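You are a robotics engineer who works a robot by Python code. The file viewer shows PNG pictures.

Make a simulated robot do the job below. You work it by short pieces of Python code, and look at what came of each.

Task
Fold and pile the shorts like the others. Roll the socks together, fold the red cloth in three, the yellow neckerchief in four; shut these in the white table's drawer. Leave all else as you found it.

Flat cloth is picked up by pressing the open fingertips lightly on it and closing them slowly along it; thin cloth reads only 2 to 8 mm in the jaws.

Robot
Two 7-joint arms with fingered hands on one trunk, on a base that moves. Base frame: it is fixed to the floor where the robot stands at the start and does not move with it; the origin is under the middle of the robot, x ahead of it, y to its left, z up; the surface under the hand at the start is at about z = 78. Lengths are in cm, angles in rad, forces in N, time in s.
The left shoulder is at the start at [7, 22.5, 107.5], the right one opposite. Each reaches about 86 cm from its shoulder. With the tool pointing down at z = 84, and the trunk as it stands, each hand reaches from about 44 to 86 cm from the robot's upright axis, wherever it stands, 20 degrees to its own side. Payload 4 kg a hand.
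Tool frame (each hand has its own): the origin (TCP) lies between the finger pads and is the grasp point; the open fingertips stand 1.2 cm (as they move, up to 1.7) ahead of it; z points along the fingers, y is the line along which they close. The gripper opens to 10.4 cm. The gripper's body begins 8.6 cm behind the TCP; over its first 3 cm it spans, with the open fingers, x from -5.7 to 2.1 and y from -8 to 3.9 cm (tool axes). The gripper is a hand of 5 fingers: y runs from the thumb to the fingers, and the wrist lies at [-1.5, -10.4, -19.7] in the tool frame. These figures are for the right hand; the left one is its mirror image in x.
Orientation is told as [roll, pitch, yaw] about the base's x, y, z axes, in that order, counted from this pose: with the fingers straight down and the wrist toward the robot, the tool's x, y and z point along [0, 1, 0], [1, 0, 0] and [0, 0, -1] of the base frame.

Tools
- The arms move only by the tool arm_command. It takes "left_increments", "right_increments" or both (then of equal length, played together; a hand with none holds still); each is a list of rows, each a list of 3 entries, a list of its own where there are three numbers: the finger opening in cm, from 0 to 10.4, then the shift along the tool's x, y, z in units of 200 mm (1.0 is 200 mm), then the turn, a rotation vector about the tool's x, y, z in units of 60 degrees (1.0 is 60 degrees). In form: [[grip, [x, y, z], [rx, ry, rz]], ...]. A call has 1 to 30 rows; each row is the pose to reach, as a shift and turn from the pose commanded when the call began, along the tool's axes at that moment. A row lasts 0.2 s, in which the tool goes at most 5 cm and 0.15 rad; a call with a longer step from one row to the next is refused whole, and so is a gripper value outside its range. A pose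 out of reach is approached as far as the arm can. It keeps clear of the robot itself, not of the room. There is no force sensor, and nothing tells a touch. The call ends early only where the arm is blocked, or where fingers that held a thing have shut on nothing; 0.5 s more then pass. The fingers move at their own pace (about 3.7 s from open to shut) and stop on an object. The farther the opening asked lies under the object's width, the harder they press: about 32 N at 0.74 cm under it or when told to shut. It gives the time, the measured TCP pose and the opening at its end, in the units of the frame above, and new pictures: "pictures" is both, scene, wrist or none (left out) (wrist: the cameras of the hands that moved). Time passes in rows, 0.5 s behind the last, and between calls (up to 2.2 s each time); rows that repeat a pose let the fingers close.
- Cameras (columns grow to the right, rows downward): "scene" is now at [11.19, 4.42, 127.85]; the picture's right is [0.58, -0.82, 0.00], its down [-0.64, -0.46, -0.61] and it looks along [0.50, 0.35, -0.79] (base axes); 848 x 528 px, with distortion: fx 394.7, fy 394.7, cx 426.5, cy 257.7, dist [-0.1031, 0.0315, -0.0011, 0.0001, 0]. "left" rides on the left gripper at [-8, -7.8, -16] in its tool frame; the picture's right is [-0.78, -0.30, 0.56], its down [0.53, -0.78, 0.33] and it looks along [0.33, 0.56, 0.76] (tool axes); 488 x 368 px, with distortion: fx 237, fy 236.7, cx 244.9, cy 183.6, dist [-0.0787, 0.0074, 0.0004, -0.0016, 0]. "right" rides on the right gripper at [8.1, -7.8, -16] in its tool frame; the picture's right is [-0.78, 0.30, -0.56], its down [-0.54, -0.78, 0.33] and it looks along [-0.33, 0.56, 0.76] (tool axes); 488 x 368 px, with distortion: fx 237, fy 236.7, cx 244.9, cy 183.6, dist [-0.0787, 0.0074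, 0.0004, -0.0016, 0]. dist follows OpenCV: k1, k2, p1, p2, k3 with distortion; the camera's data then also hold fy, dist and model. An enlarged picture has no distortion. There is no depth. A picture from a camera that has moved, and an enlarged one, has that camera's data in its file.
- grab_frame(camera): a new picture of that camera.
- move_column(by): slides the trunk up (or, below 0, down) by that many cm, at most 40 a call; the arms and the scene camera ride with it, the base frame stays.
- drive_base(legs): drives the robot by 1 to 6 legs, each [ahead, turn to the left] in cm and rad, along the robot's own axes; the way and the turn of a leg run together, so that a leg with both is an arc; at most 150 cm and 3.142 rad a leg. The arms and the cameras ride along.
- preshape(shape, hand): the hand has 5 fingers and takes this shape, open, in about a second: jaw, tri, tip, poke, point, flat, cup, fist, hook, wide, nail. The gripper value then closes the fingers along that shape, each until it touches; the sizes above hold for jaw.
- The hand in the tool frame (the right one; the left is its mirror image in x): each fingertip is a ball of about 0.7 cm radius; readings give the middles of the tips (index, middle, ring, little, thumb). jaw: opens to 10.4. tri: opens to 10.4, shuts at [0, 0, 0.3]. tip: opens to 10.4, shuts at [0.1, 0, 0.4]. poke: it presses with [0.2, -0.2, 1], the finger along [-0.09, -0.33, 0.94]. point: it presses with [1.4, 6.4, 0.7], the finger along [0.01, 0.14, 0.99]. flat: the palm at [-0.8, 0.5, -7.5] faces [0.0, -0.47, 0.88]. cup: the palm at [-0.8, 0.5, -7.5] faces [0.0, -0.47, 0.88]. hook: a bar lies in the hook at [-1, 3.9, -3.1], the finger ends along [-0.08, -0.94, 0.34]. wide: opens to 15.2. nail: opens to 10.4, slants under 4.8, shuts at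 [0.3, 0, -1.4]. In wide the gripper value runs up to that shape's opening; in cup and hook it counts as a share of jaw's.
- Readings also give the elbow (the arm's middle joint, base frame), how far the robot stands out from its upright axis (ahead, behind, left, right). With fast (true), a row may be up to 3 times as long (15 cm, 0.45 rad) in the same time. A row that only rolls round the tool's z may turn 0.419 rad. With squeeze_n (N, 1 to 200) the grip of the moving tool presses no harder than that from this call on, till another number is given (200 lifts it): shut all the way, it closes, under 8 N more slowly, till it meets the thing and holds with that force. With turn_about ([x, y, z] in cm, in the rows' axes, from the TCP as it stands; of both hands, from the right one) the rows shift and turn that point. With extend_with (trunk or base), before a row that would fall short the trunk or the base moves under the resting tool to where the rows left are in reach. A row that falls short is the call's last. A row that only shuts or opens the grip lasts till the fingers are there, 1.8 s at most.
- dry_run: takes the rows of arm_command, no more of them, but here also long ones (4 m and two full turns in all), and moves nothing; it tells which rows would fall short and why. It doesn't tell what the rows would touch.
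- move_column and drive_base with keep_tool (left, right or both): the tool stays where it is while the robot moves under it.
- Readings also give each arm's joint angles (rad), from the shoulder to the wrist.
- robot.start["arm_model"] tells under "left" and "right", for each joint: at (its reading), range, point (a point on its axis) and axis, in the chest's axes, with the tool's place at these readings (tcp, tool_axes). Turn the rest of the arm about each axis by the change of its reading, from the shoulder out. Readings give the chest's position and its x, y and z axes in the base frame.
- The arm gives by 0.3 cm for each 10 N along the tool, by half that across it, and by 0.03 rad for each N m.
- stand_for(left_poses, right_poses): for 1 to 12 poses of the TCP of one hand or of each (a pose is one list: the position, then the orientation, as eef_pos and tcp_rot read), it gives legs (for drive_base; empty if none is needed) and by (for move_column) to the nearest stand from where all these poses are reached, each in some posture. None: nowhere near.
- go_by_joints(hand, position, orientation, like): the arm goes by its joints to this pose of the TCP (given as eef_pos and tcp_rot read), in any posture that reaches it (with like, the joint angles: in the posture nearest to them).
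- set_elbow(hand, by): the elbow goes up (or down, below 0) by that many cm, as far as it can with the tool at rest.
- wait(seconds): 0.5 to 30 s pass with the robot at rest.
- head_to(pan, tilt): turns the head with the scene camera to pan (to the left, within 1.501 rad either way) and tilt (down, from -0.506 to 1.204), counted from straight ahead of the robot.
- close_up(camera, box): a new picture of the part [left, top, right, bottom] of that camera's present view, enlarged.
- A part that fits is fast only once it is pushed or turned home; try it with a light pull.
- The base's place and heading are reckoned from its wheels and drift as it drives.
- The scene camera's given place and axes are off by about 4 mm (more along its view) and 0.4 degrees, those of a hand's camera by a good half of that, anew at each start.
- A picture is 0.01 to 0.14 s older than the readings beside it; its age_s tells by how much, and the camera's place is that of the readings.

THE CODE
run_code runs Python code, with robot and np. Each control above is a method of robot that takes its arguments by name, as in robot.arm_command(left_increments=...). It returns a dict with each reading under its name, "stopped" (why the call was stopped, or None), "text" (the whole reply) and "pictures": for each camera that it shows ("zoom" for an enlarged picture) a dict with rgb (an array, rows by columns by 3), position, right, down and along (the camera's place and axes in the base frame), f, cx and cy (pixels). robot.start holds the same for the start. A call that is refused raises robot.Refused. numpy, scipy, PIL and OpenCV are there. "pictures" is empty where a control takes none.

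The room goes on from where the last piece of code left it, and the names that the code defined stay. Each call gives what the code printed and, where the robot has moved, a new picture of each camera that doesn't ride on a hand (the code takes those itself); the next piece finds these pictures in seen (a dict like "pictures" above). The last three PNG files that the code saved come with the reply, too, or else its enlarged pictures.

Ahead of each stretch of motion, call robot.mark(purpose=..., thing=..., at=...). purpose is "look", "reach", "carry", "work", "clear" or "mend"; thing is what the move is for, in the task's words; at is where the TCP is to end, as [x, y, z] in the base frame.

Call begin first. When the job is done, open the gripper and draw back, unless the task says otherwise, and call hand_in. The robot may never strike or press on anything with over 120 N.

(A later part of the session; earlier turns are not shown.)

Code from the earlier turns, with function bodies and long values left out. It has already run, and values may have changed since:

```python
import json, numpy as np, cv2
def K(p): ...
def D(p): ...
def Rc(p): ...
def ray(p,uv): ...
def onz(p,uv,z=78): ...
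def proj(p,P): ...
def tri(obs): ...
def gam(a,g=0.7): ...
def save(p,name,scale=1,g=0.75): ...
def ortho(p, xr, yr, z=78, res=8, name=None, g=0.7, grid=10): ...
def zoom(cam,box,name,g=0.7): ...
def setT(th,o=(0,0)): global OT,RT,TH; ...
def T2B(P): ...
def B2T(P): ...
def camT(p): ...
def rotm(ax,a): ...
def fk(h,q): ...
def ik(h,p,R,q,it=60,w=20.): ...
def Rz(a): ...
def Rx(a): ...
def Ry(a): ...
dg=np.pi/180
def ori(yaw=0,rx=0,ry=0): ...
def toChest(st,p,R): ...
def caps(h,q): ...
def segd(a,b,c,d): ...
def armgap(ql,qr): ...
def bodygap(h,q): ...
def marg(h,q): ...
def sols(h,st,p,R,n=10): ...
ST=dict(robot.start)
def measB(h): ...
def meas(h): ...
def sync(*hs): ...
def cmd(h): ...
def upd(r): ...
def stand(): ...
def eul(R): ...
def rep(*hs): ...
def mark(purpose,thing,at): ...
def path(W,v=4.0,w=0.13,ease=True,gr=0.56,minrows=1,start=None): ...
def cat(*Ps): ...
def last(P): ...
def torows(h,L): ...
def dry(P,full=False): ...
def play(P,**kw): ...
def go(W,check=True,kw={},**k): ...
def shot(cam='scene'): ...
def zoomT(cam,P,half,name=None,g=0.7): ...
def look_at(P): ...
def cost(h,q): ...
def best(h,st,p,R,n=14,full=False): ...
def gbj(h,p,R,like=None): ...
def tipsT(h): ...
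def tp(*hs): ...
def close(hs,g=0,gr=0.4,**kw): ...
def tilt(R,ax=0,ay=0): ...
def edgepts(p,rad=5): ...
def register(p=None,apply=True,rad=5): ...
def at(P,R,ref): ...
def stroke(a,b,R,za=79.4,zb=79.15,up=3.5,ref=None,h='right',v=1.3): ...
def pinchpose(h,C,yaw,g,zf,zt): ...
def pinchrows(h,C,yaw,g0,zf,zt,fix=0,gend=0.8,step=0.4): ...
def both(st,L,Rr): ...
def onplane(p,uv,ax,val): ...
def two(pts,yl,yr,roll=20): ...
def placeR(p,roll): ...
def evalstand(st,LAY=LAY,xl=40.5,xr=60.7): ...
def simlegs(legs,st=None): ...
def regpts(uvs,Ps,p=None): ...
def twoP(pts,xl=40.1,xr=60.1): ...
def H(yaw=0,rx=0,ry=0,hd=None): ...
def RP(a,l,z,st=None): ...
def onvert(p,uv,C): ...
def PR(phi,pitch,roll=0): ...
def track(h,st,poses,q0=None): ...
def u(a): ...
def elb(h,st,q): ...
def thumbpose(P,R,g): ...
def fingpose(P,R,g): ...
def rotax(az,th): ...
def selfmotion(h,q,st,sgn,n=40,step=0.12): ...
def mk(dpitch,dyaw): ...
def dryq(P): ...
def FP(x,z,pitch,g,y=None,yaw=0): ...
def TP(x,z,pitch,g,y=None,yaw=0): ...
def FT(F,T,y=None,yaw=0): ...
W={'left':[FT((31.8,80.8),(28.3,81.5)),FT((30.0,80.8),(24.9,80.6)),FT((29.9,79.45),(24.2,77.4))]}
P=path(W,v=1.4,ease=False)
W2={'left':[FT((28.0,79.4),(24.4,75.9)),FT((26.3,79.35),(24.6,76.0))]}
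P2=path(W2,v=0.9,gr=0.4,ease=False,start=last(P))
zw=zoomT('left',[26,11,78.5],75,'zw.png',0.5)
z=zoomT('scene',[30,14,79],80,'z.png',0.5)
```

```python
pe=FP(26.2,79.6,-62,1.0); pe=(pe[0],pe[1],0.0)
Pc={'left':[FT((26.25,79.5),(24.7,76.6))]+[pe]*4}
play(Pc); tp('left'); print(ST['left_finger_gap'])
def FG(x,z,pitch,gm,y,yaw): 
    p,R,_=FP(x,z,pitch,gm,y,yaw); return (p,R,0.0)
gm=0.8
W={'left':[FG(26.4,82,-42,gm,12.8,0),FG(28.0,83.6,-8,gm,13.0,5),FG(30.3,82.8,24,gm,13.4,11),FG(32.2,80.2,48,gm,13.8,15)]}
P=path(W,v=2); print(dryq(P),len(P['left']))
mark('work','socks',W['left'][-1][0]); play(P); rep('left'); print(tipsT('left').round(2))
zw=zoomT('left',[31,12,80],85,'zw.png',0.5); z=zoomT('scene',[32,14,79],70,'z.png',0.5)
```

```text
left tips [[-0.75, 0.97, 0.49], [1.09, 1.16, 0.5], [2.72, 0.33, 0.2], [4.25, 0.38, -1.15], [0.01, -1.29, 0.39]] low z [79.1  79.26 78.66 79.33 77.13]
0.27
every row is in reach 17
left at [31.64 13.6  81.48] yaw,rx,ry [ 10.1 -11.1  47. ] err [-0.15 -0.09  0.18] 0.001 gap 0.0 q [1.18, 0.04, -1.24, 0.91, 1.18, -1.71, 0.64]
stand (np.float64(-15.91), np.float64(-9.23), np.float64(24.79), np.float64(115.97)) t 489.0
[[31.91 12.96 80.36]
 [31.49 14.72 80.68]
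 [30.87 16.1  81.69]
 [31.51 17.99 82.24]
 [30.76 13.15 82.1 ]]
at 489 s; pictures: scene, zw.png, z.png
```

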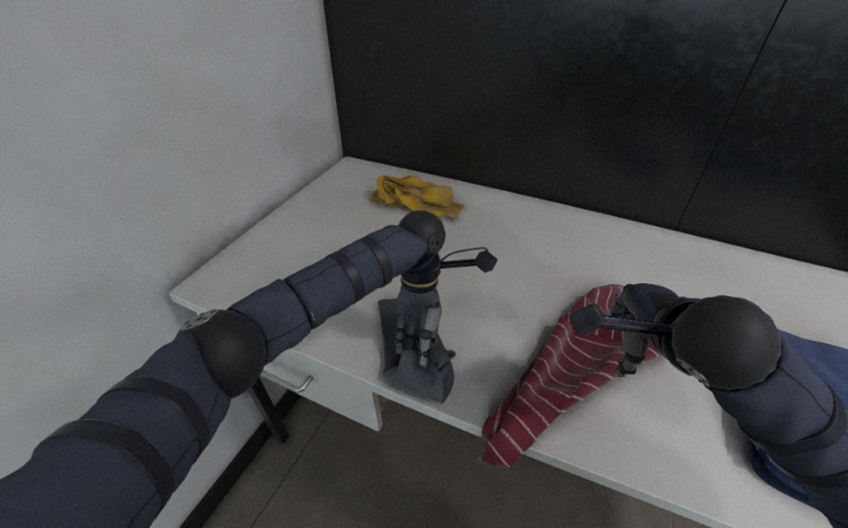

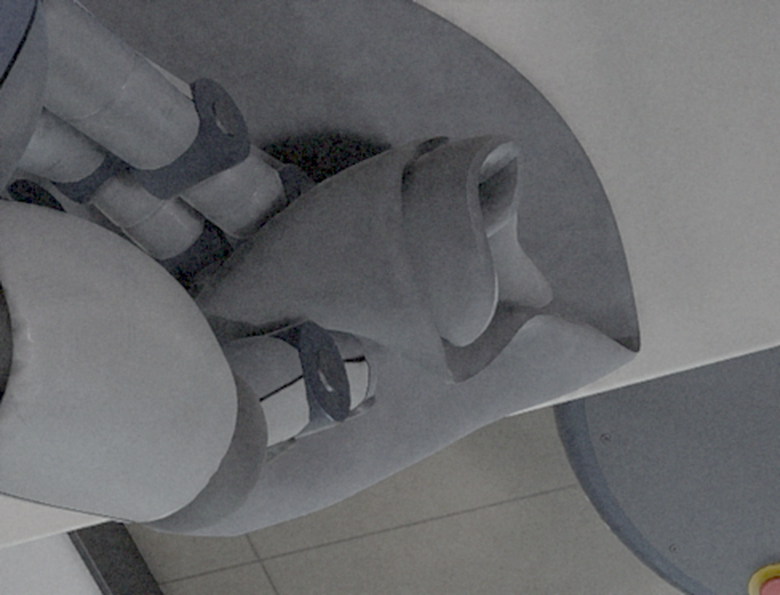

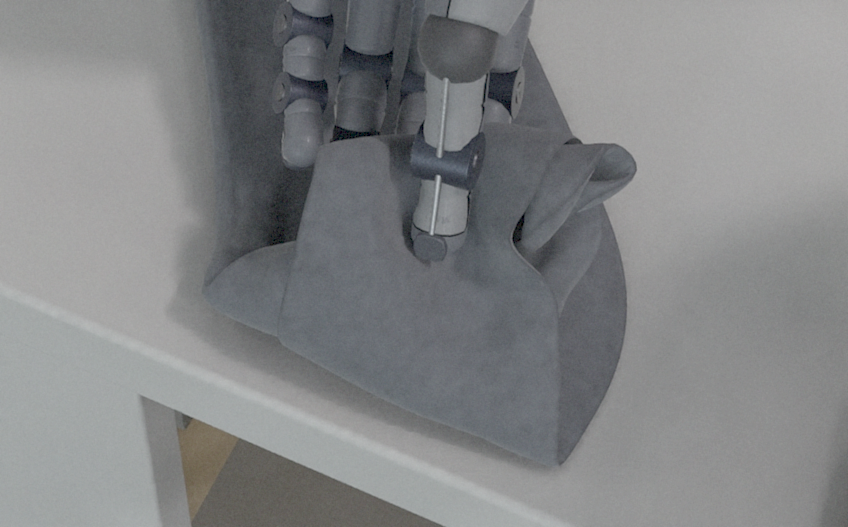

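```python
def FTy(F,T,y0,x0,yaw): return FT(F,T,y0+(F[0]-x0)*np.tan(yaw*dg),yaw)
W={'left':[FTy((33.4,80.2),(30.7,81.6),13.7,32,15),FTy((35.6,80.5),(30.5,80.3),13.7,32,15),FTy((35.4,83.0),(30.0,80.1),13.7,32,15),FTy((32.8,83.2),(29.2,80.4),13.7,32,15)]}
P=path(W,v=1.4,ease=False); print(dryq(P),len(P['left']),[ (round(e[2],1)) for e in W['left']])
play(P); rep('left'); print(tipsT('left').round(2))
zw=zoomT('left',[31,12,80],85,'zw.png',0.5); z=zoomT('scene',[32,14,79],70,'z.png',0.5)
```

```text
every row is in reach 14 [np.float64(1.6), np.float64(3.7), np.float64(4.7), np.float64(3.1)]
left at [30.68 13.3  82.35] yaw,rx,ry [ 11.9   9.2 -37.1] err [-0.15 -0.09  0.2 ] 0.004 gap 2.54 q [0.8, 0.5, -1.58, 1.97, -0.52, -1.32, 1.58]
stand (np.float64(-15.96), np.float64(-9.21), np.float64(24.79), np.float64(115.96)) t 492.7
[[31.78 13.05 83.01]
 [31.84 14.77 83.34]
 [31.31 16.27 83.47]
 [30.32 17.73 84.48]
 [30.26 13.02 82.35]]
at 493 s; pictures: scene, zw.png, z.png
```

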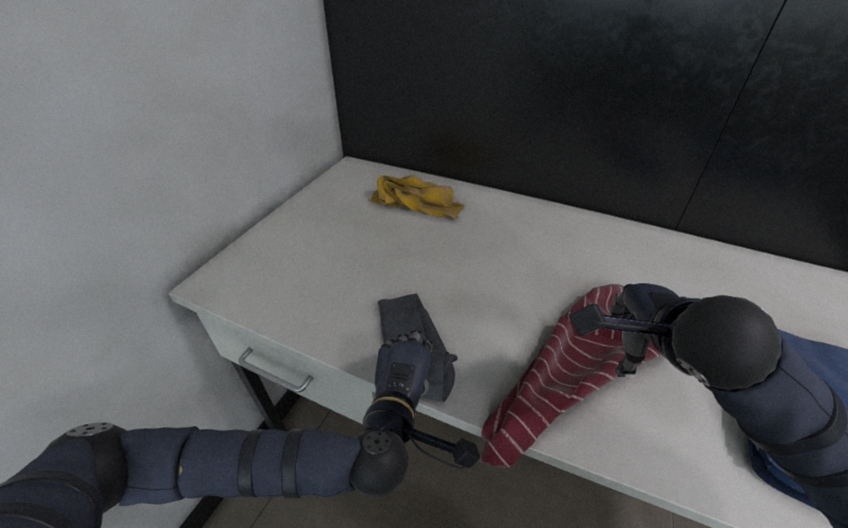

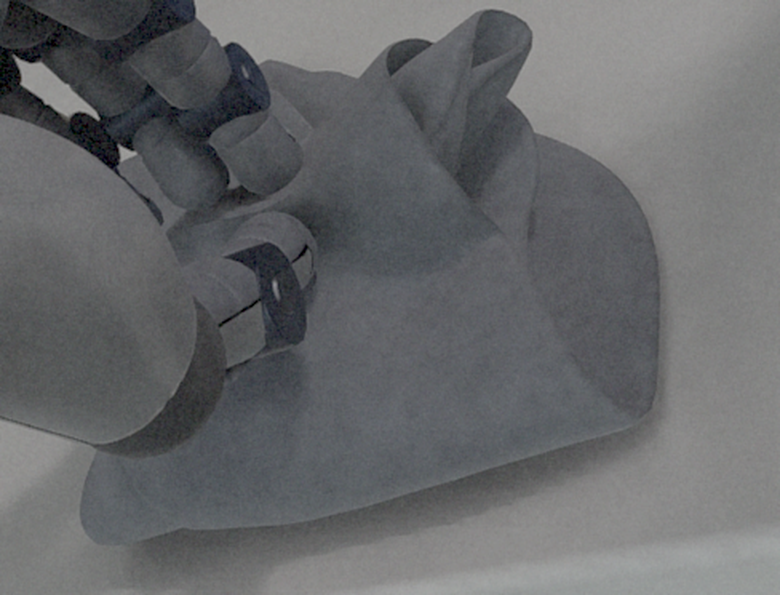

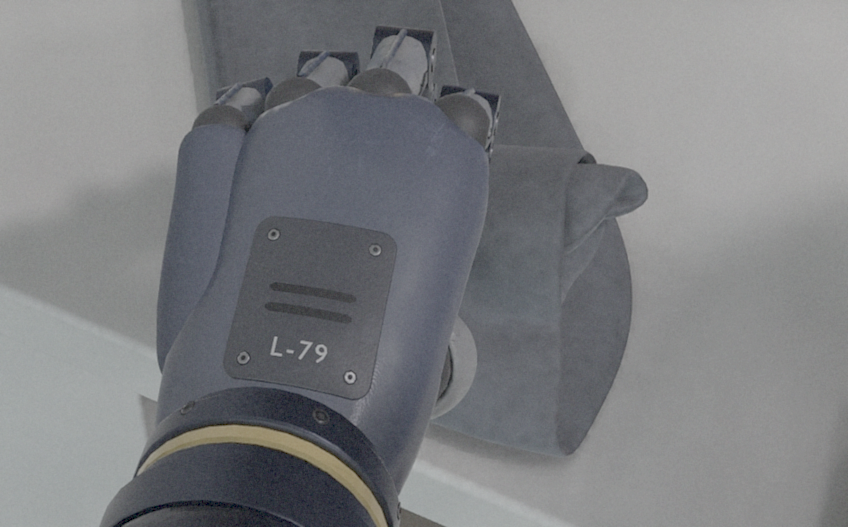

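```python
r=robot.grab_frame(camera='left'); print(r['text'][:900])
for nm,a,b in [('apexR',(648,415),(570,455)),('coreR',(520,20),(645,190)),('frontR',(400,42),(585,152))]:
    X,e=tri([(zw,np.array(a)/1.6),(z,b)]); print(nm,X.round(2),e)
print(onz(zw,np.array([(100,543),(190,528),(400,497),(648,415)])/1.6,79.3).round(1))
s=shot(); ortho(s,(20,60),(0,40),z=78.3,res=16,name='o.png',g=0.5,grid=5); w=camT(r['pictures']['left']); save(w,'w.png',1.8,0.5)
```

```text
taken
apexR [28.56  7.98 78.08] [0.06, 0.06]
coreR [35.12  8.51 81.76] [0.04, 0.04]
frontR [34.92 10.53 82.62] [0.14, 0.14]
[[27.3 18.5 79.3]
 [27.2 15.9 79.3]
 [27.  11.3 79.3]
 [27.5  7.3 79.3]]
at 493 s; pictures: o.png, w.png
```

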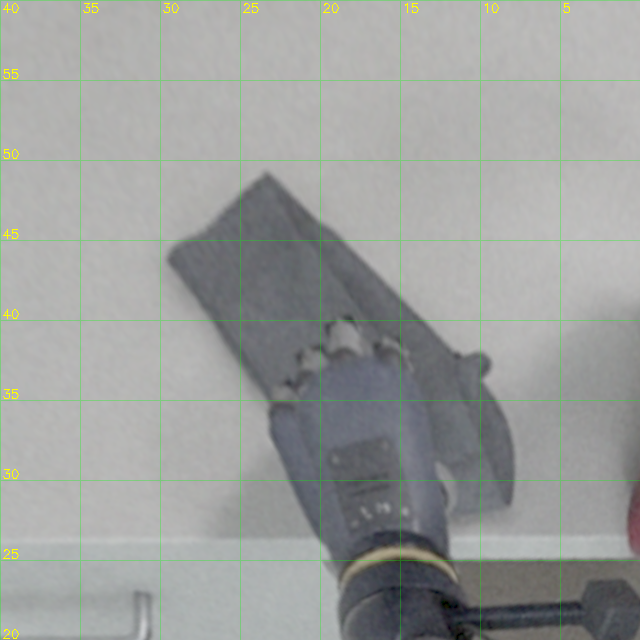

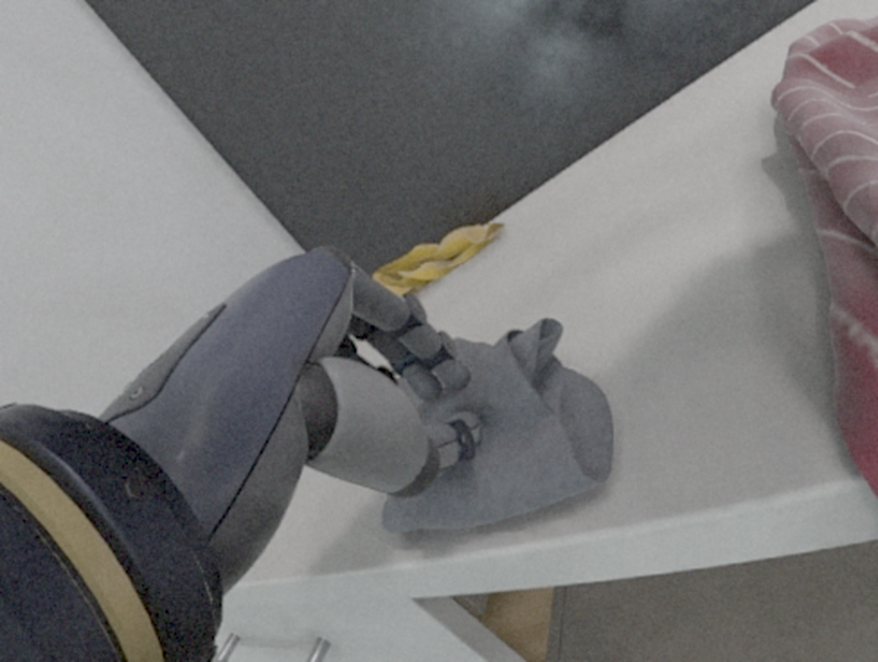

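```python
W={'left':[FT((31.8,83.2),(27.2,82.2),13.4,12),FT((31.2,82.2),(24.9,80.6),13.2,7),FT((30.9,79.9),(24.3,77.8),13.1,5)]}
P=path(W,v=1.4,ease=False)
print(dryq(P),len(P['left']),[ (round(e[2],1)) for e in W['left']])
play(P); rep('left'); print(tipsT('left').round(2))
zw=zoomT('left',[31,12,80],85,'zw.png',0.5)
```

```text
every row is in reach 12 [np.float64(3.3), np.float64(5.1), np.float64(5.5)]
left at [27.36 12.73 79.58] yaw,rx,ry [  4.8   1.4 -18.1] err [-0.15 -0.07  0.32] 0.008 gap 5.58 q [0.86, 0.59, -1.52, 2.04, -0.02, -1.17, 1.32]
stand (np.float64(-16.01), np.float64(-9.22), np.float64(24.79), np.float64(115.93)) t 496.2
[[30.87 12.49 80.3 ]
 [30.76 14.21 80.37]
 [30.5  15.69 80.64]
 [30.22 17.28 81.87]
 [24.11 12.46 78.27]]
at 496 s; pictures: scene, zw.png
```

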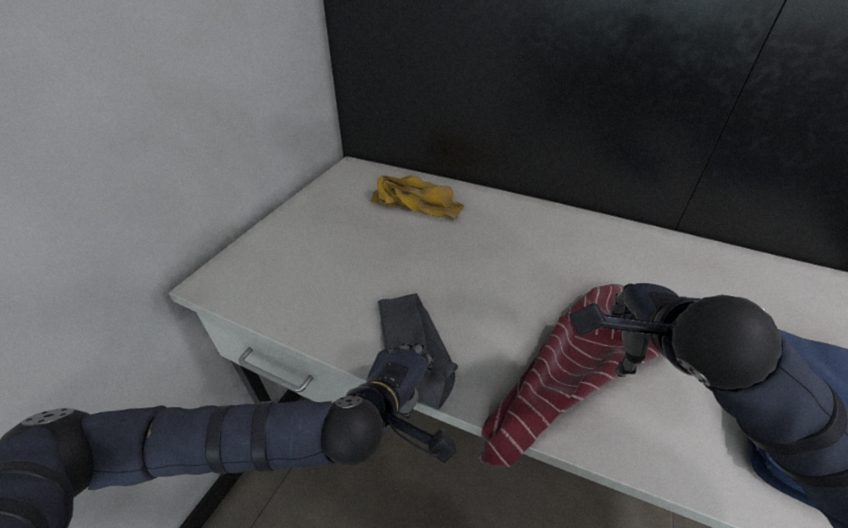

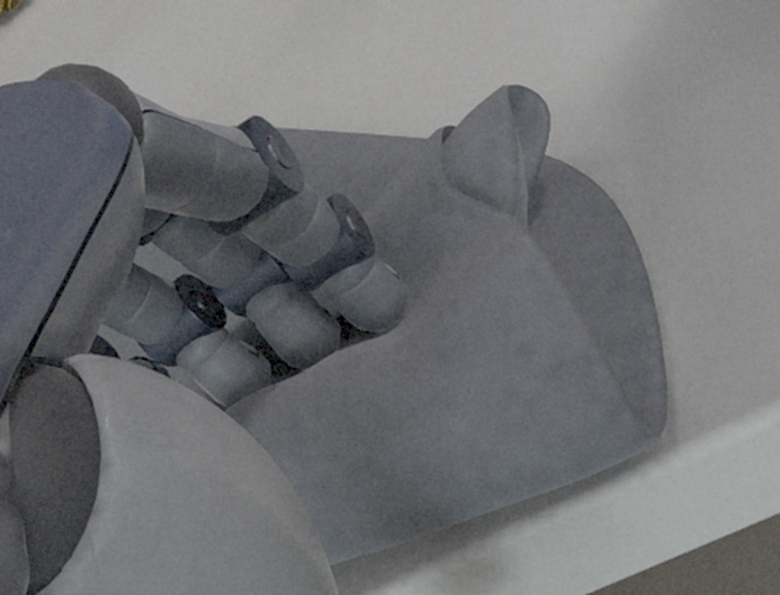

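```python
W2={'left':[FT((28.4,79.85),(24.2,76.0),13.1,-5),FT((26.3,79.8),(24.5,76.0),13.1,-15)]}
P2=path(W2,v=0.9,gr=0.4,ease=False); print(dryq(P2),len(P2['left']))
play(P2); rep('left'); print(tipsT('left').round(2))
zw=zoomT('left',[26,11,78.5],85,'zw.png',0.5); z=zoomT('scene',[30,14,79],80,'z.png',0.5)
```

```text
every row is in reach 8
left at [24.93 13.39 78.25] yaw,rx,ry [ -6.8 -13.7 -64.1] err [-0.15 -0.04  0.15] 0.007 gap 2.5 q [0.54, 0.73, -1.56, 1.69, -1.82, -0.87, 2.54]
stand (np.float64(-15.95), np.float64(-9.2), np.float64(24.79), np.float64(115.92)) t 498.4
[[25.48 12.63 79.53]
 [26.3  14.09 79.97]
 [26.52 15.71 79.94]
 [25.85 17.48 80.65]
 [24.66 13.36 77.81]]
at 499 s; pictures: scene, zw.png, z.png
```

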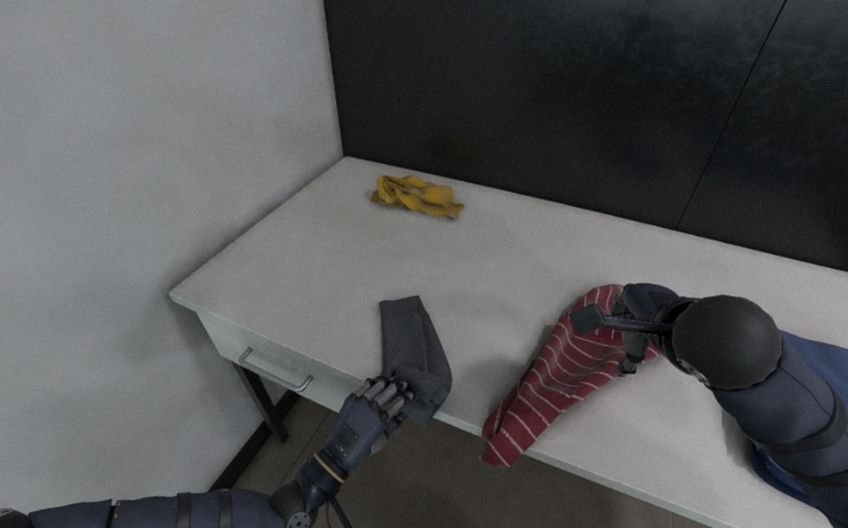

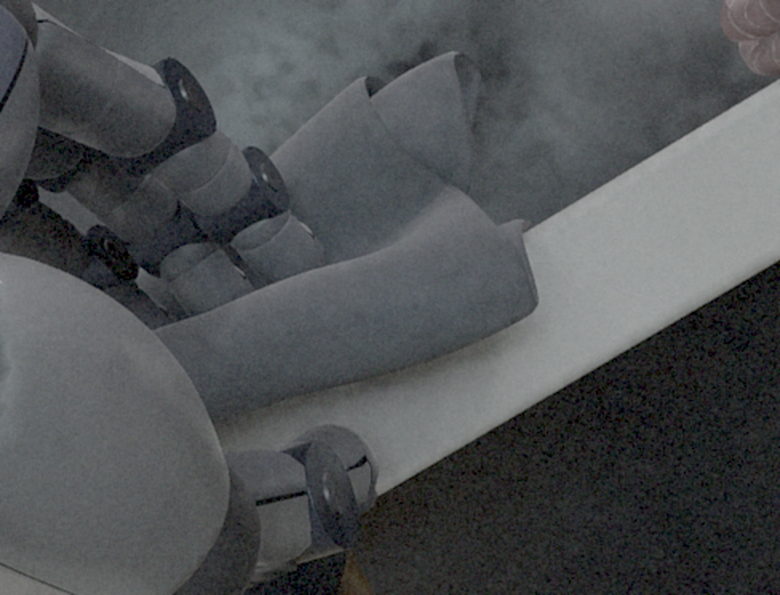

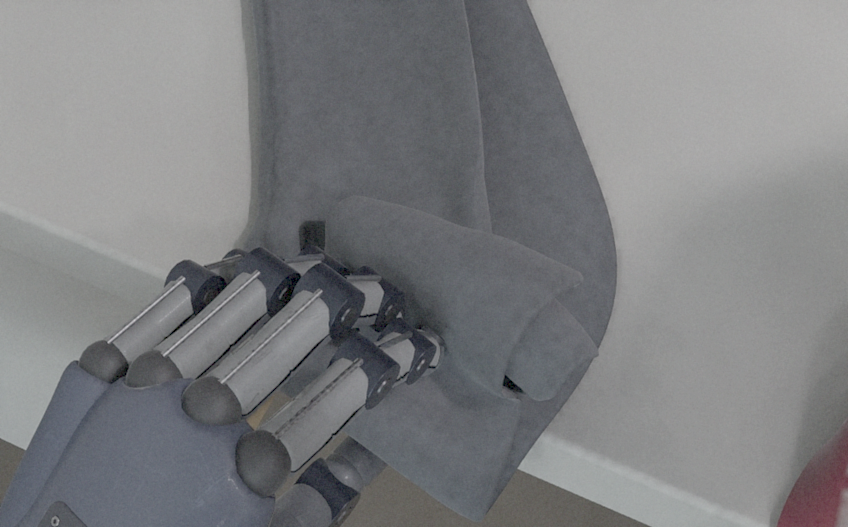

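```python
for nm,a,b in [('frontR',(365,78),(580,277)),('coreR',(457,52),(597,352)),('apexR',(537,308),(478,521))]:
    X,e=tri([(zw,np.array(a)/1.6),(z,b)]); print(nm,X.round(2),e)
print((proj(zw,tipsT('left'))*1.6).round(0)); print(proj(z,tipsT('left')).round(0)); print(ST['left_fingertips'])
w=shot('left'); save(w,'w.png',1.8,0.5); print((proj(w,tipsT('left'))*1.8).round(0))
print(onz(z,[(352,196),(470,228),(580,277)],82).round(1))
s=shot(); ortho(s,(20,60),(0,40),z=78.3,res=16,name='o.png',g=0.5,grid=5)
```

```text
frontR [29.3   8.71 82.93] [0.27, 0.27]
coreR [27.63  7.17 82.07] [0.01, 0.01]
apexR [23.57  9.12 77.05] [0.17, 0.17]
[[283. 293.]
 [214. 312.]
 [149. 355.]
 [ 47. 371.]
 [291. 397.]]
[[406. 386.]
 [376. 338.]
 [334. 314.]
 [274. 298.]
 [375. 427.]]
[[-0.58, 1.47, 0.12], [1.05, 2.04, 0.3], [2.67, 1.91, 0.13], [4.2, 2.08, -1.18], [-0.1, -0.5, -0.04]]
[[451. 376.]
 [423. 384.]
 [397. 401.]
 [356. 407.]
 [454. 418.]]
[[29.5 16.5 82. ]
 [30.  12.5 82. ]
 [29.8  8.6 82. ]]
at 499 s; pictures: w.png, o.png
```

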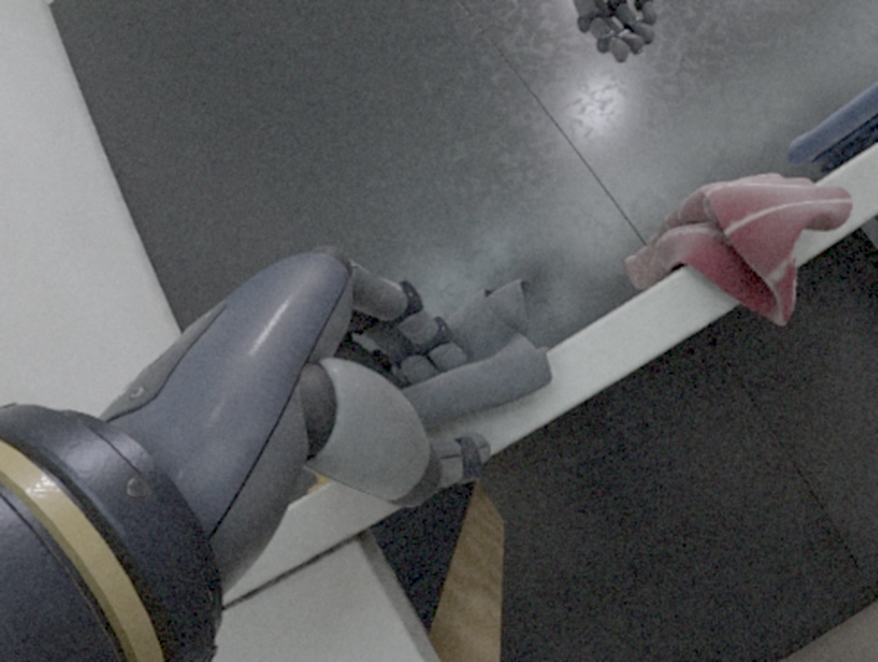

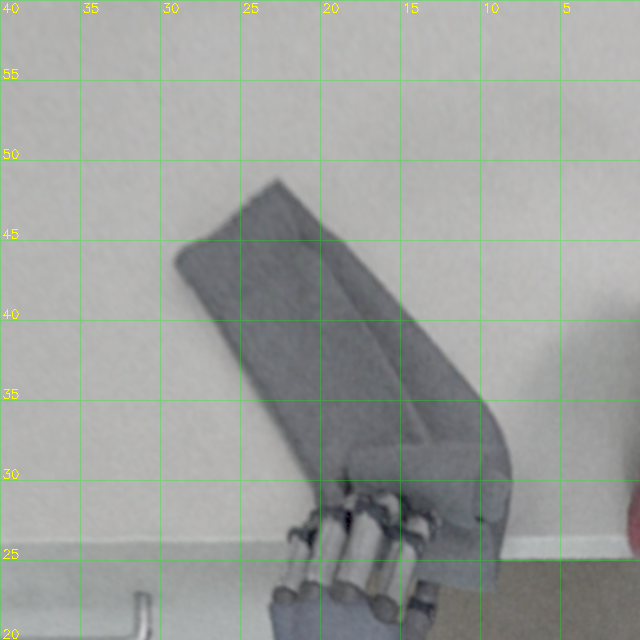

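```python
pe=FP(26.1,79.6,-62,0.7,13.1,-15); pe=(pe[0],pe[1],0.0)
Pc={'left':[FT((26.2,79.7),(24.6,76.6),13.1,-15),FT((26.15,79.65),(24.75,77.1),13.1,-15)]+[pe]*4}
play(Pc); tp('left'); print(ST['left_finger_gap'])
gm=0.5
W={'left':[FG(26.3,82.8,-45,gm,13.1,-12),FG(28.3,85.6,-12,gm,13.8,3),FG(32.2,84.8,18,gm,15.3,20),FG(35.4,80.3,44,gm,16.8,35)]}
P=path(W,v=2); t=dryq(P); print(t,len(P['left'])); assert 'every row' in t
mark('work','socks',W['left'][-1][0]); play(P); rep('left'); print(tipsT('left').round(2))
zw=zoomT('left',[33,14,80],95,'zw.png',0.5); z=zoomT('scene',[34,16,79],70,'z.png',0.5)
```

```text
left tips [[-0.68, 0.56, 0.54], [1.06, 0.78, 0.41], [2.96, 0.26, 0.03], [4.18, 0.2, -1.19], [-0.11, -1.23, 0.39]] low z [78.73 78.99 78.72 79.24 77.22]
0.0
every row is in reach 18
left at [34.93 16.44 81.5 ] yaw,rx,ry [ 26.7 -23.6  38.1] err [-0.15 -0.13  0.24] 0.004 gap 0.0 q [1.23, 0.09, -1.29, 0.85, 1.25, -1.59, 0.9]
stand (np.float64(-15.95), np.float64(-9.22), np.float64(24.79), np.float64(115.92)) t 505.1
[[35.37 15.85 80.74]
 [34.27 17.83 80.67]
 [33.25 18.72 81.36]
 [33.33 20.42 82.2 ]
 [34.18 16.24 81.83]]
at 505 s; pictures: scene, zw.png, z.png
```

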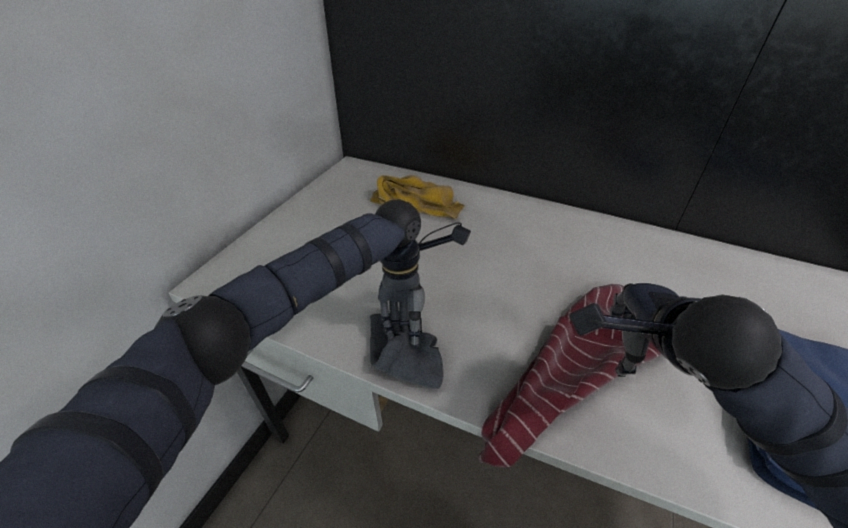

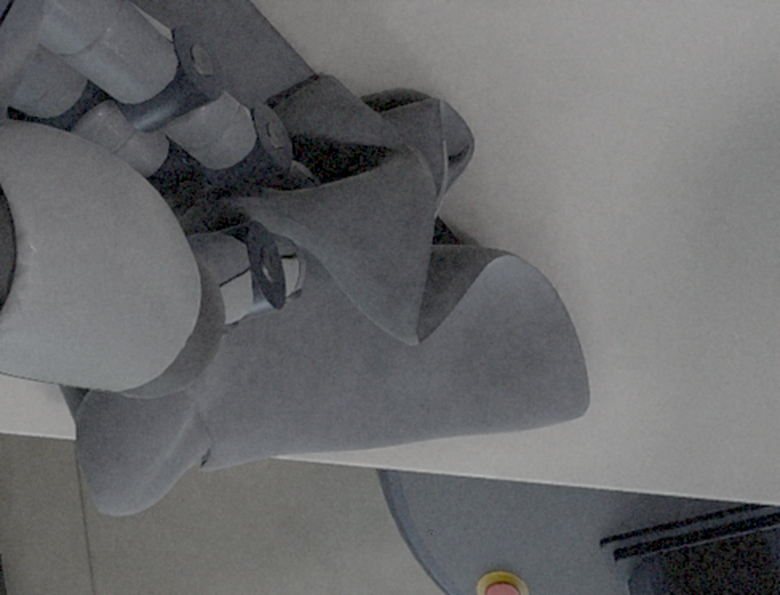

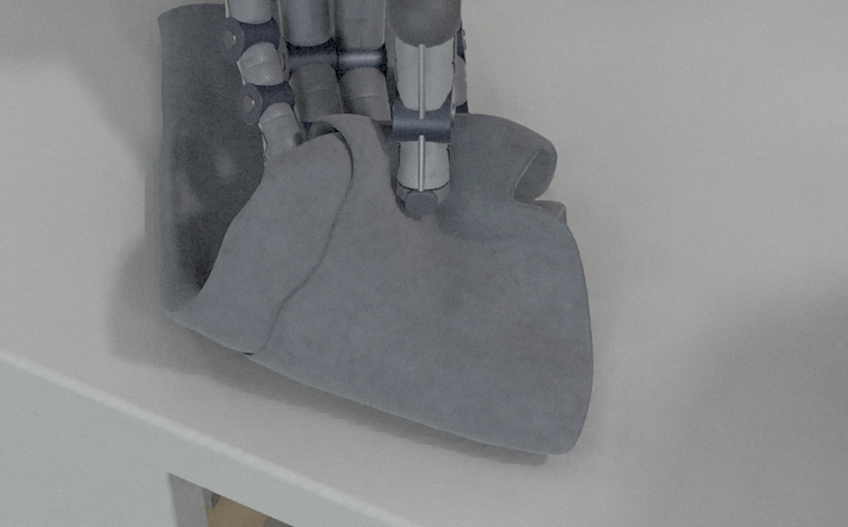

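```python
Rh=PR(62,-30)
P=path({'right':[([35,-3,87],Rh,3)]}); t=dryq(P); print(t, both(stand(),cmd('left'),(np.array([35,-3,87.]),Rh))); assert 'every row' in t
mark('reach','socks',[35,-3,87]); play(P); rep('right')
wr=shot('right'); save(wr,'wr.png',1.6,0.5); zr=zoomT('right',[33,13,80],60,'zr.png',0.45); zw=zoomT('left',[36,13,79.5],55,'zw.png',0.4)
```

```text
every row is in reach (0.33, 14.7, 21.3)
right at [34.81 -3.07 87.16] yaw,rx,ry [ 58.3  26.3 -15.6] err [-0.19 -0.07  0.16] 0.007 gap 3.08 q [0.18, 1.01, -0.56, 2.19, 0.6, -0.49, 0.36]
stand (np.float64(-15.95), np.float64(-9.2), np.float64(24.79), np.float64(115.92)) t 507.6
at 508 s; pictures: scene, wr.png, zr.png, zw.png
```

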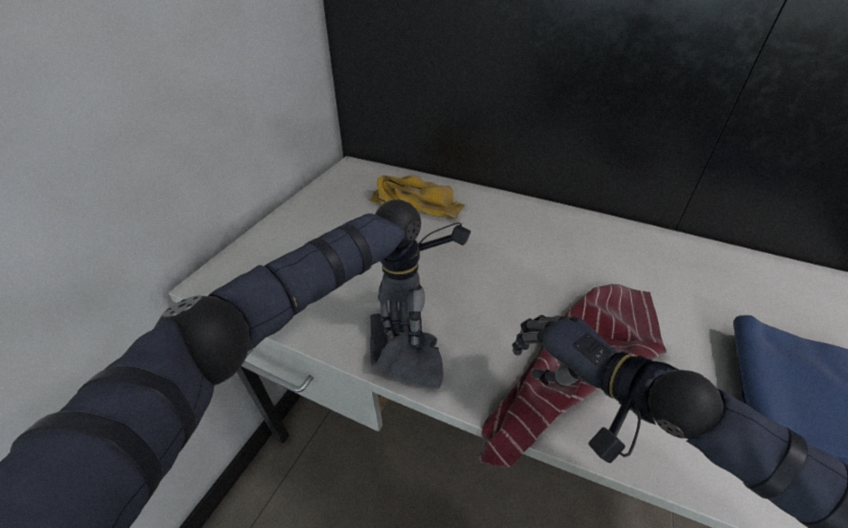

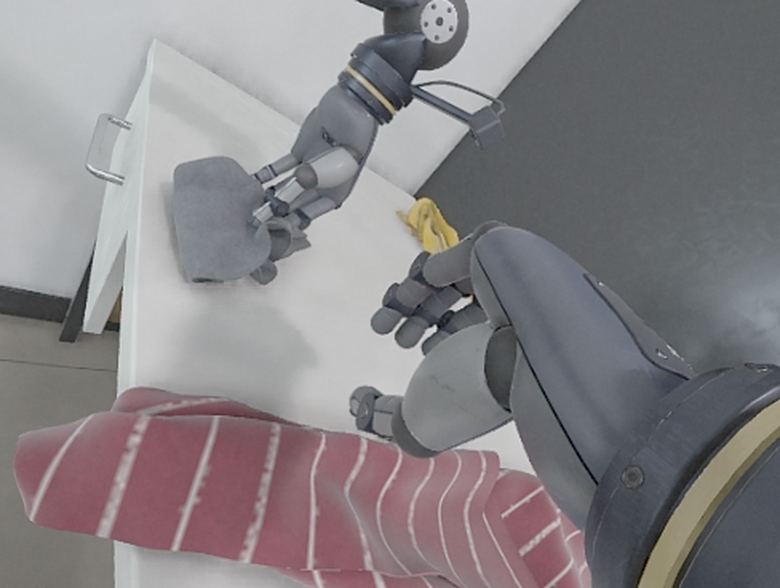

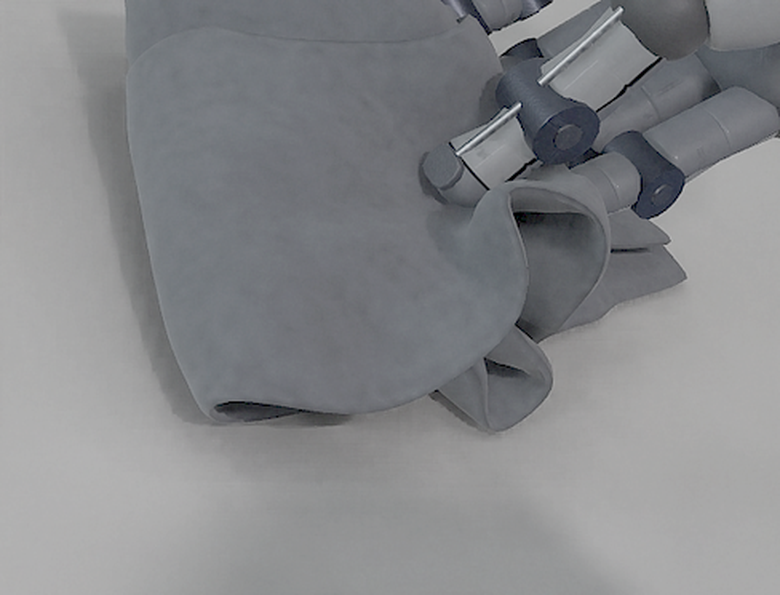

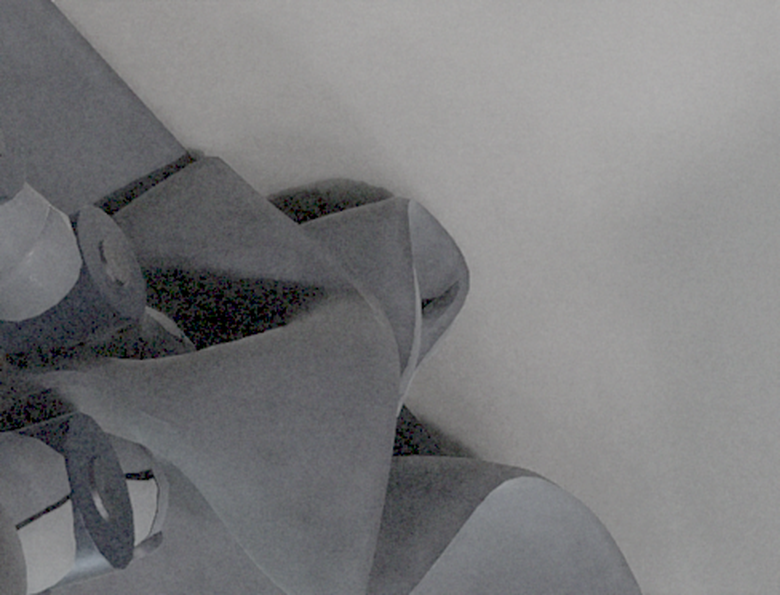

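```python
gm=0.5
W={'left':[FG(33.8,83.3,25,gm,16,30),FG(29.8,82.6,-5,gm,14.2,25),FG(27.6,81.0,-25,gm,13.2,22)]}
P=path(W,v=2)
W2={'left':[FT((28.0,81.3),(24.4,79.5),13.3,22),FT((29.5,85),(25.0,83.5),14,22),FT((33,86.5),(27.5,85.5),15,22)]}
P2=path(W2,v=2,start=last(P),ease=False)
t=dryq(cat(P,P2)); print(t); assert 'every row' in t
mark('mend','socks',W2['left'][-1][0]); play(cat(P,P2)); rep('left')
zw=zoomT('left',[33,14,79],95,'zw.png',0.5); z=zoomT('scene',[34,16,79],70,'z.png',0.5); zr=zoomT('right',[33,13,80],70,'zr.png',0.45)
```

```text
every row is in reach
left at [30.25 13.8  86.55] yaw,rx,ry [21.8  3.6 -9.4] err [-0.15 -0.15  0.13] 0.006 gap 4.02 q [1.21, 0.44, -1.58, 2.0, 0.39, -1.52, 1.54]
stand (np.float64(-15.91), np.float64(-9.21), np.float64(24.79), np.float64(115.87)) t 512.4
at 513 s; pictures: scene, zw.png, z.png, zr.png
```

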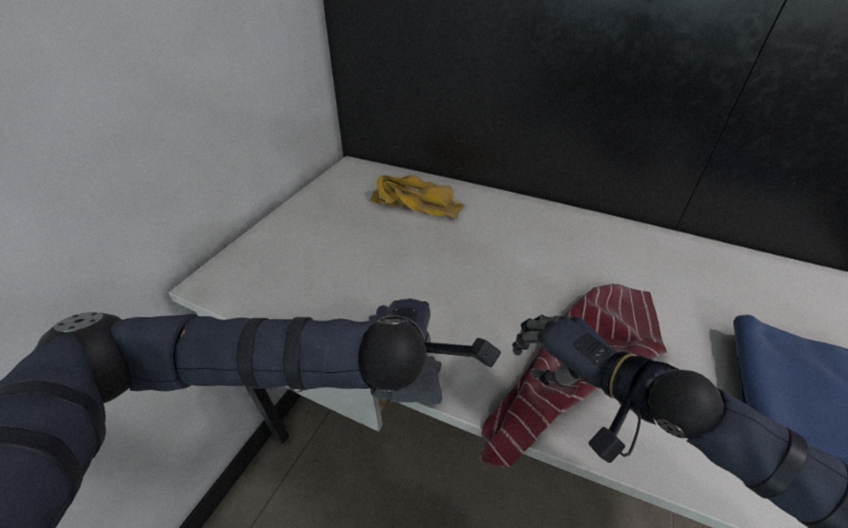

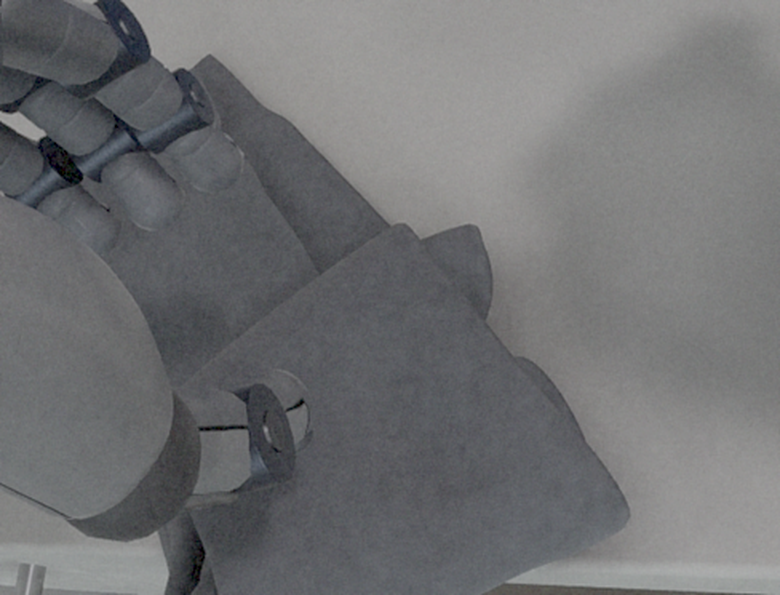

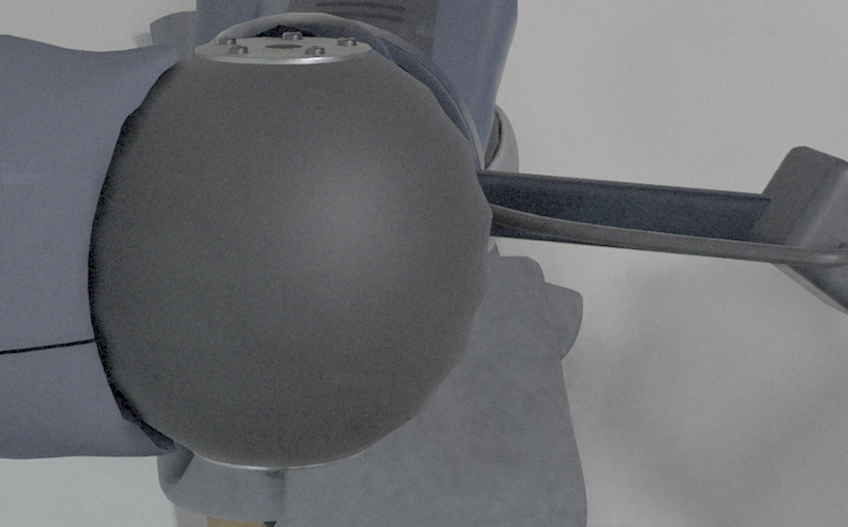

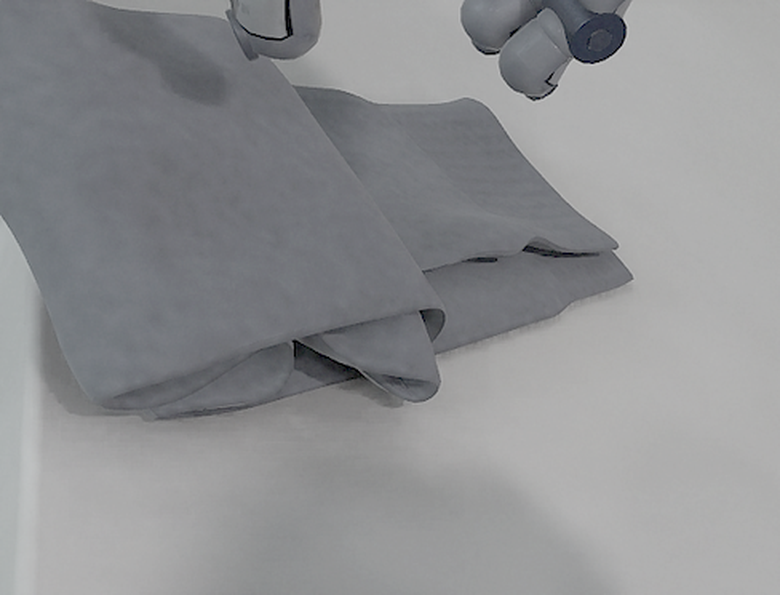

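```python
for nm,a,b in [('frontR',(403,225),(432,308)),('coreR',(478,228),(438,385)),('apexR',(628,515),(103,403)),('cuffR',(208,55),(632,279)),('Zfold',(522,358),(292,372))]:
    X,e=tri([(zw,np.array(a)/1.6),(zr,np.array(b)/1.6)]); print(nm,X.round(2),e)
print('front edge',onz(zr,np.array([(230,20),(330,150),(432,308)])/1.6,81).round(1), onz(zw,np.array([(180,385),(403,225)])/1.6,81).round(1))
print('cuff',onz(zr,np.array([(470,100),(618,245)])/1.6,78.8).round(1))
wr=shot('right'); save(wr,'wr.png',1.6,0.5); ortho(wr,(20,50),(2,32),z=80,res=20,name='o.png',g=0.45,grid=5)
w=shot('left'); ortho(w,(20,50),(2,32),z=80,res=20,name='o2.png',g=0.45,grid=5)
```

```text
frontR [33.67 12.61 80.62] [0.32, 0.32]
coreR [33.9 11.  79.6] [0.16, 0.16]
apexR [27.05  8.29 79.03] [0.23, 0.23]
cuffR [43.85 22.06 78.17] [0.17, 0.17]
Zfold [30.45 10.12 79.51] [0.17, 0.17]
front edge [[29.1 21.8 81. ]
 [31.2 17.3 81. ]
 [33.  11.9 81. ]] [[30.2 19.1 81. ]
 [33.8 12.4 81. ]]
cuff [[38.4 28.6 78.8]
 [42.8 22.7 78.8]]
at 513 s; pictures: wr.png, o.png, o2.png
```

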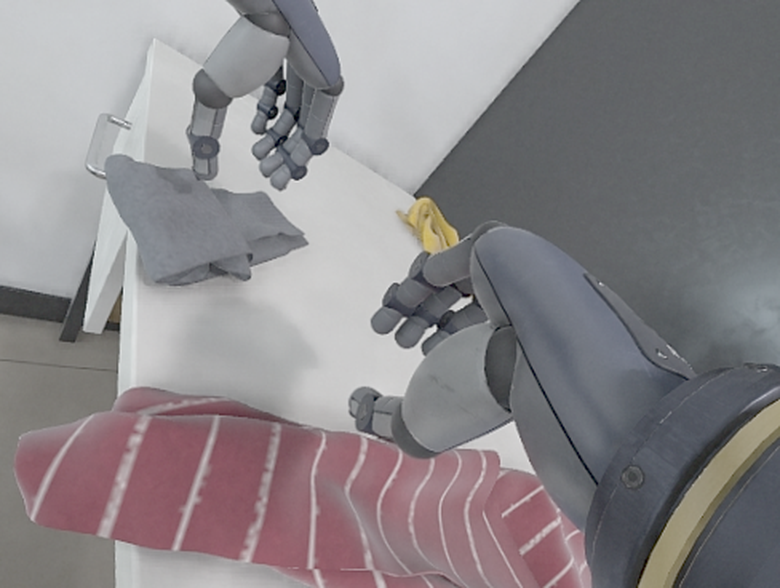

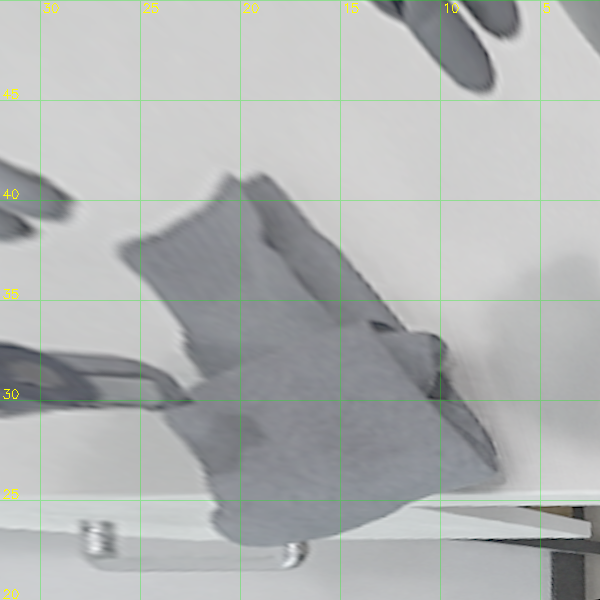

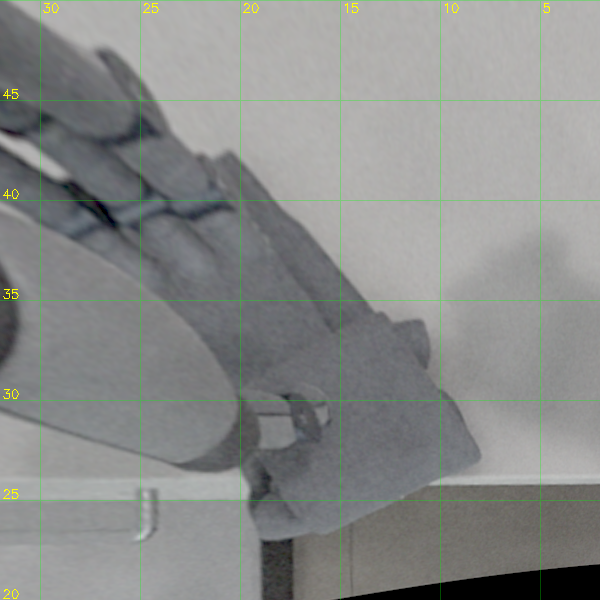

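```python
mark('mend','socks',[46,21,80])
upd(robot.drive_base(legs=[[13,0]])); sync()
raw=robot.grab_frame(camera='scene')['pictures']['scene']; register(camT(raw),rad=2.5); s=camT(raw); rep()
save(s,'s.png',1.3,0.55)
def L(C,yaw,F,T):
    """C: xy origin, F,T: (along, z) of finger and thumb tip centres"""
    d=np.array(F,float)-np.array(T,float); g=np.linalg.norm(d)-1.45; pitch=-np.degrees(np.arctan2(d[1],d[0]))
    xy=np.array(C,float)+F[0]*u(yaw); return FP(xy[0],F[1],pitch,g,xy[1],yaw)
def LG(C,yaw,a,z,pitch,gm=0.8):
    xy=np.array(C,float)+a*u(yaw); return FG(xy[0],z,pitch,gm,xy[1],yaw)
C0=np.array([31.9,16.2]); C1=C0+[15,3]
W={'left':[L(C0,27,(3.2,83),(-3,84.5)),L(C0,27,(2.4,78.9),(-3.2,81.8))]}
P=path(W,v=3); P2=path({'left':[L(C1,20,(2.4,78.9),(-3.2,81.8))]},v=2.2,start=last(P))
print(dryq(cat(P,P2)), both(stand(),W['left'][-1][:2],cmd('right')), both(stand(),P2['left'][-1][:2],cmd('right')))
```

```text
reg dX,dY,deg [0.24 0.5 ] -0.23 {'near': (4, -0.1), 'far': (65, 0.0), 'right': (0, 9.0), 'left': (42, -0.0)}
left at [42.69 19.78 86.62] yaw,rx,ry [21.5  3.7 -9.8] err [0. 0. 0.] 0.0 gap 4.06 q [1.21, 0.44, -1.58, 2.0, 0.38, -1.52, 1.54]
right at [47.2   2.8  87.17] yaw,rx,ry [ 58.1  26.2 -15.5] err [0. 0. 0.] 0.0 gap 3.08 q [0.18, 1.01, -0.56, 2.2, 0.6, -0.5, 0.36]
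stand (np.float64(-3.61), np.float64(-3.07), np.float64(24.48), np.float64(115.87)) t 514.9
every row is in reach (0.32, 9.4, 21.1) (0.32, 7.3, 21.1)
at 515 s; pictures: scene, s.png
```

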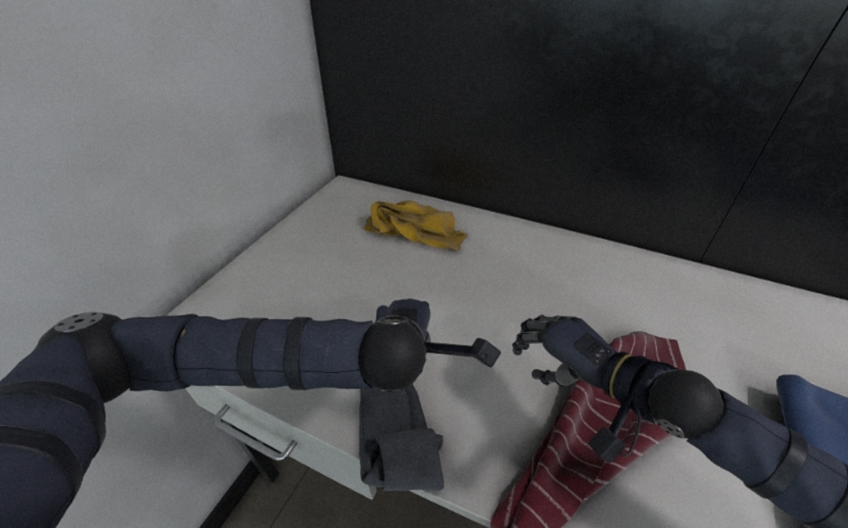

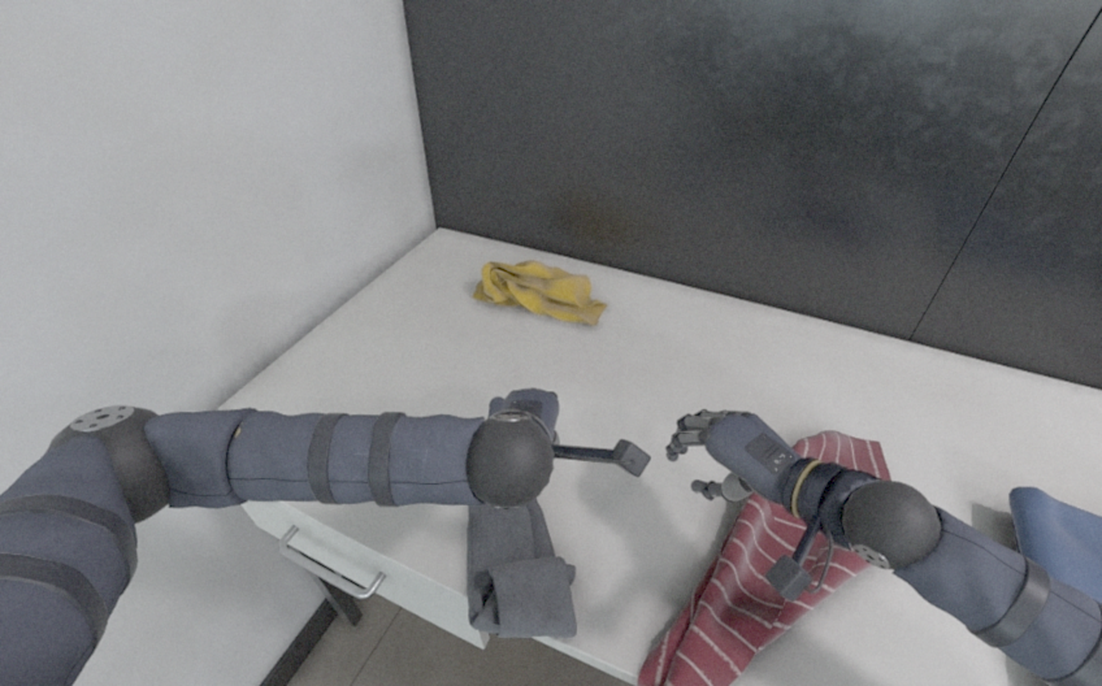

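```python
play(cat(P,P2)); rep('left'); print(tipsT('left').round(2))
zw=zoomT('left',[45,18,79.5],85,'zw.png',0.5); zr=zoomT('right',[45,18,80],70,'zr.png',0.45); z=zoomT('scene',[45,19,79],70,'z.png',0.5)
```

```text
left at [46.74 19.13 80.85] yaw,rx,ry [17.9 -9.1 26.1] err [ 0.01 -0.01  0.14] 0.002 gap 4.8 q [1.19, 0.18, -1.38, 1.26, 1.04, -1.47, 0.97]
stand (np.float64(-3.57), np.float64(-3.06), np.float64(24.48), np.float64(115.84)) t 518.8
[[49.31 19.45 79.07]
 [48.79 21.   79.04]
 [48.48 22.64 79.35]
 [48.65 24.28 80.32]
 [43.95 18.12 82.04]]
at 519 s; pictures: scene, zw.png, zr.png, z.png
```

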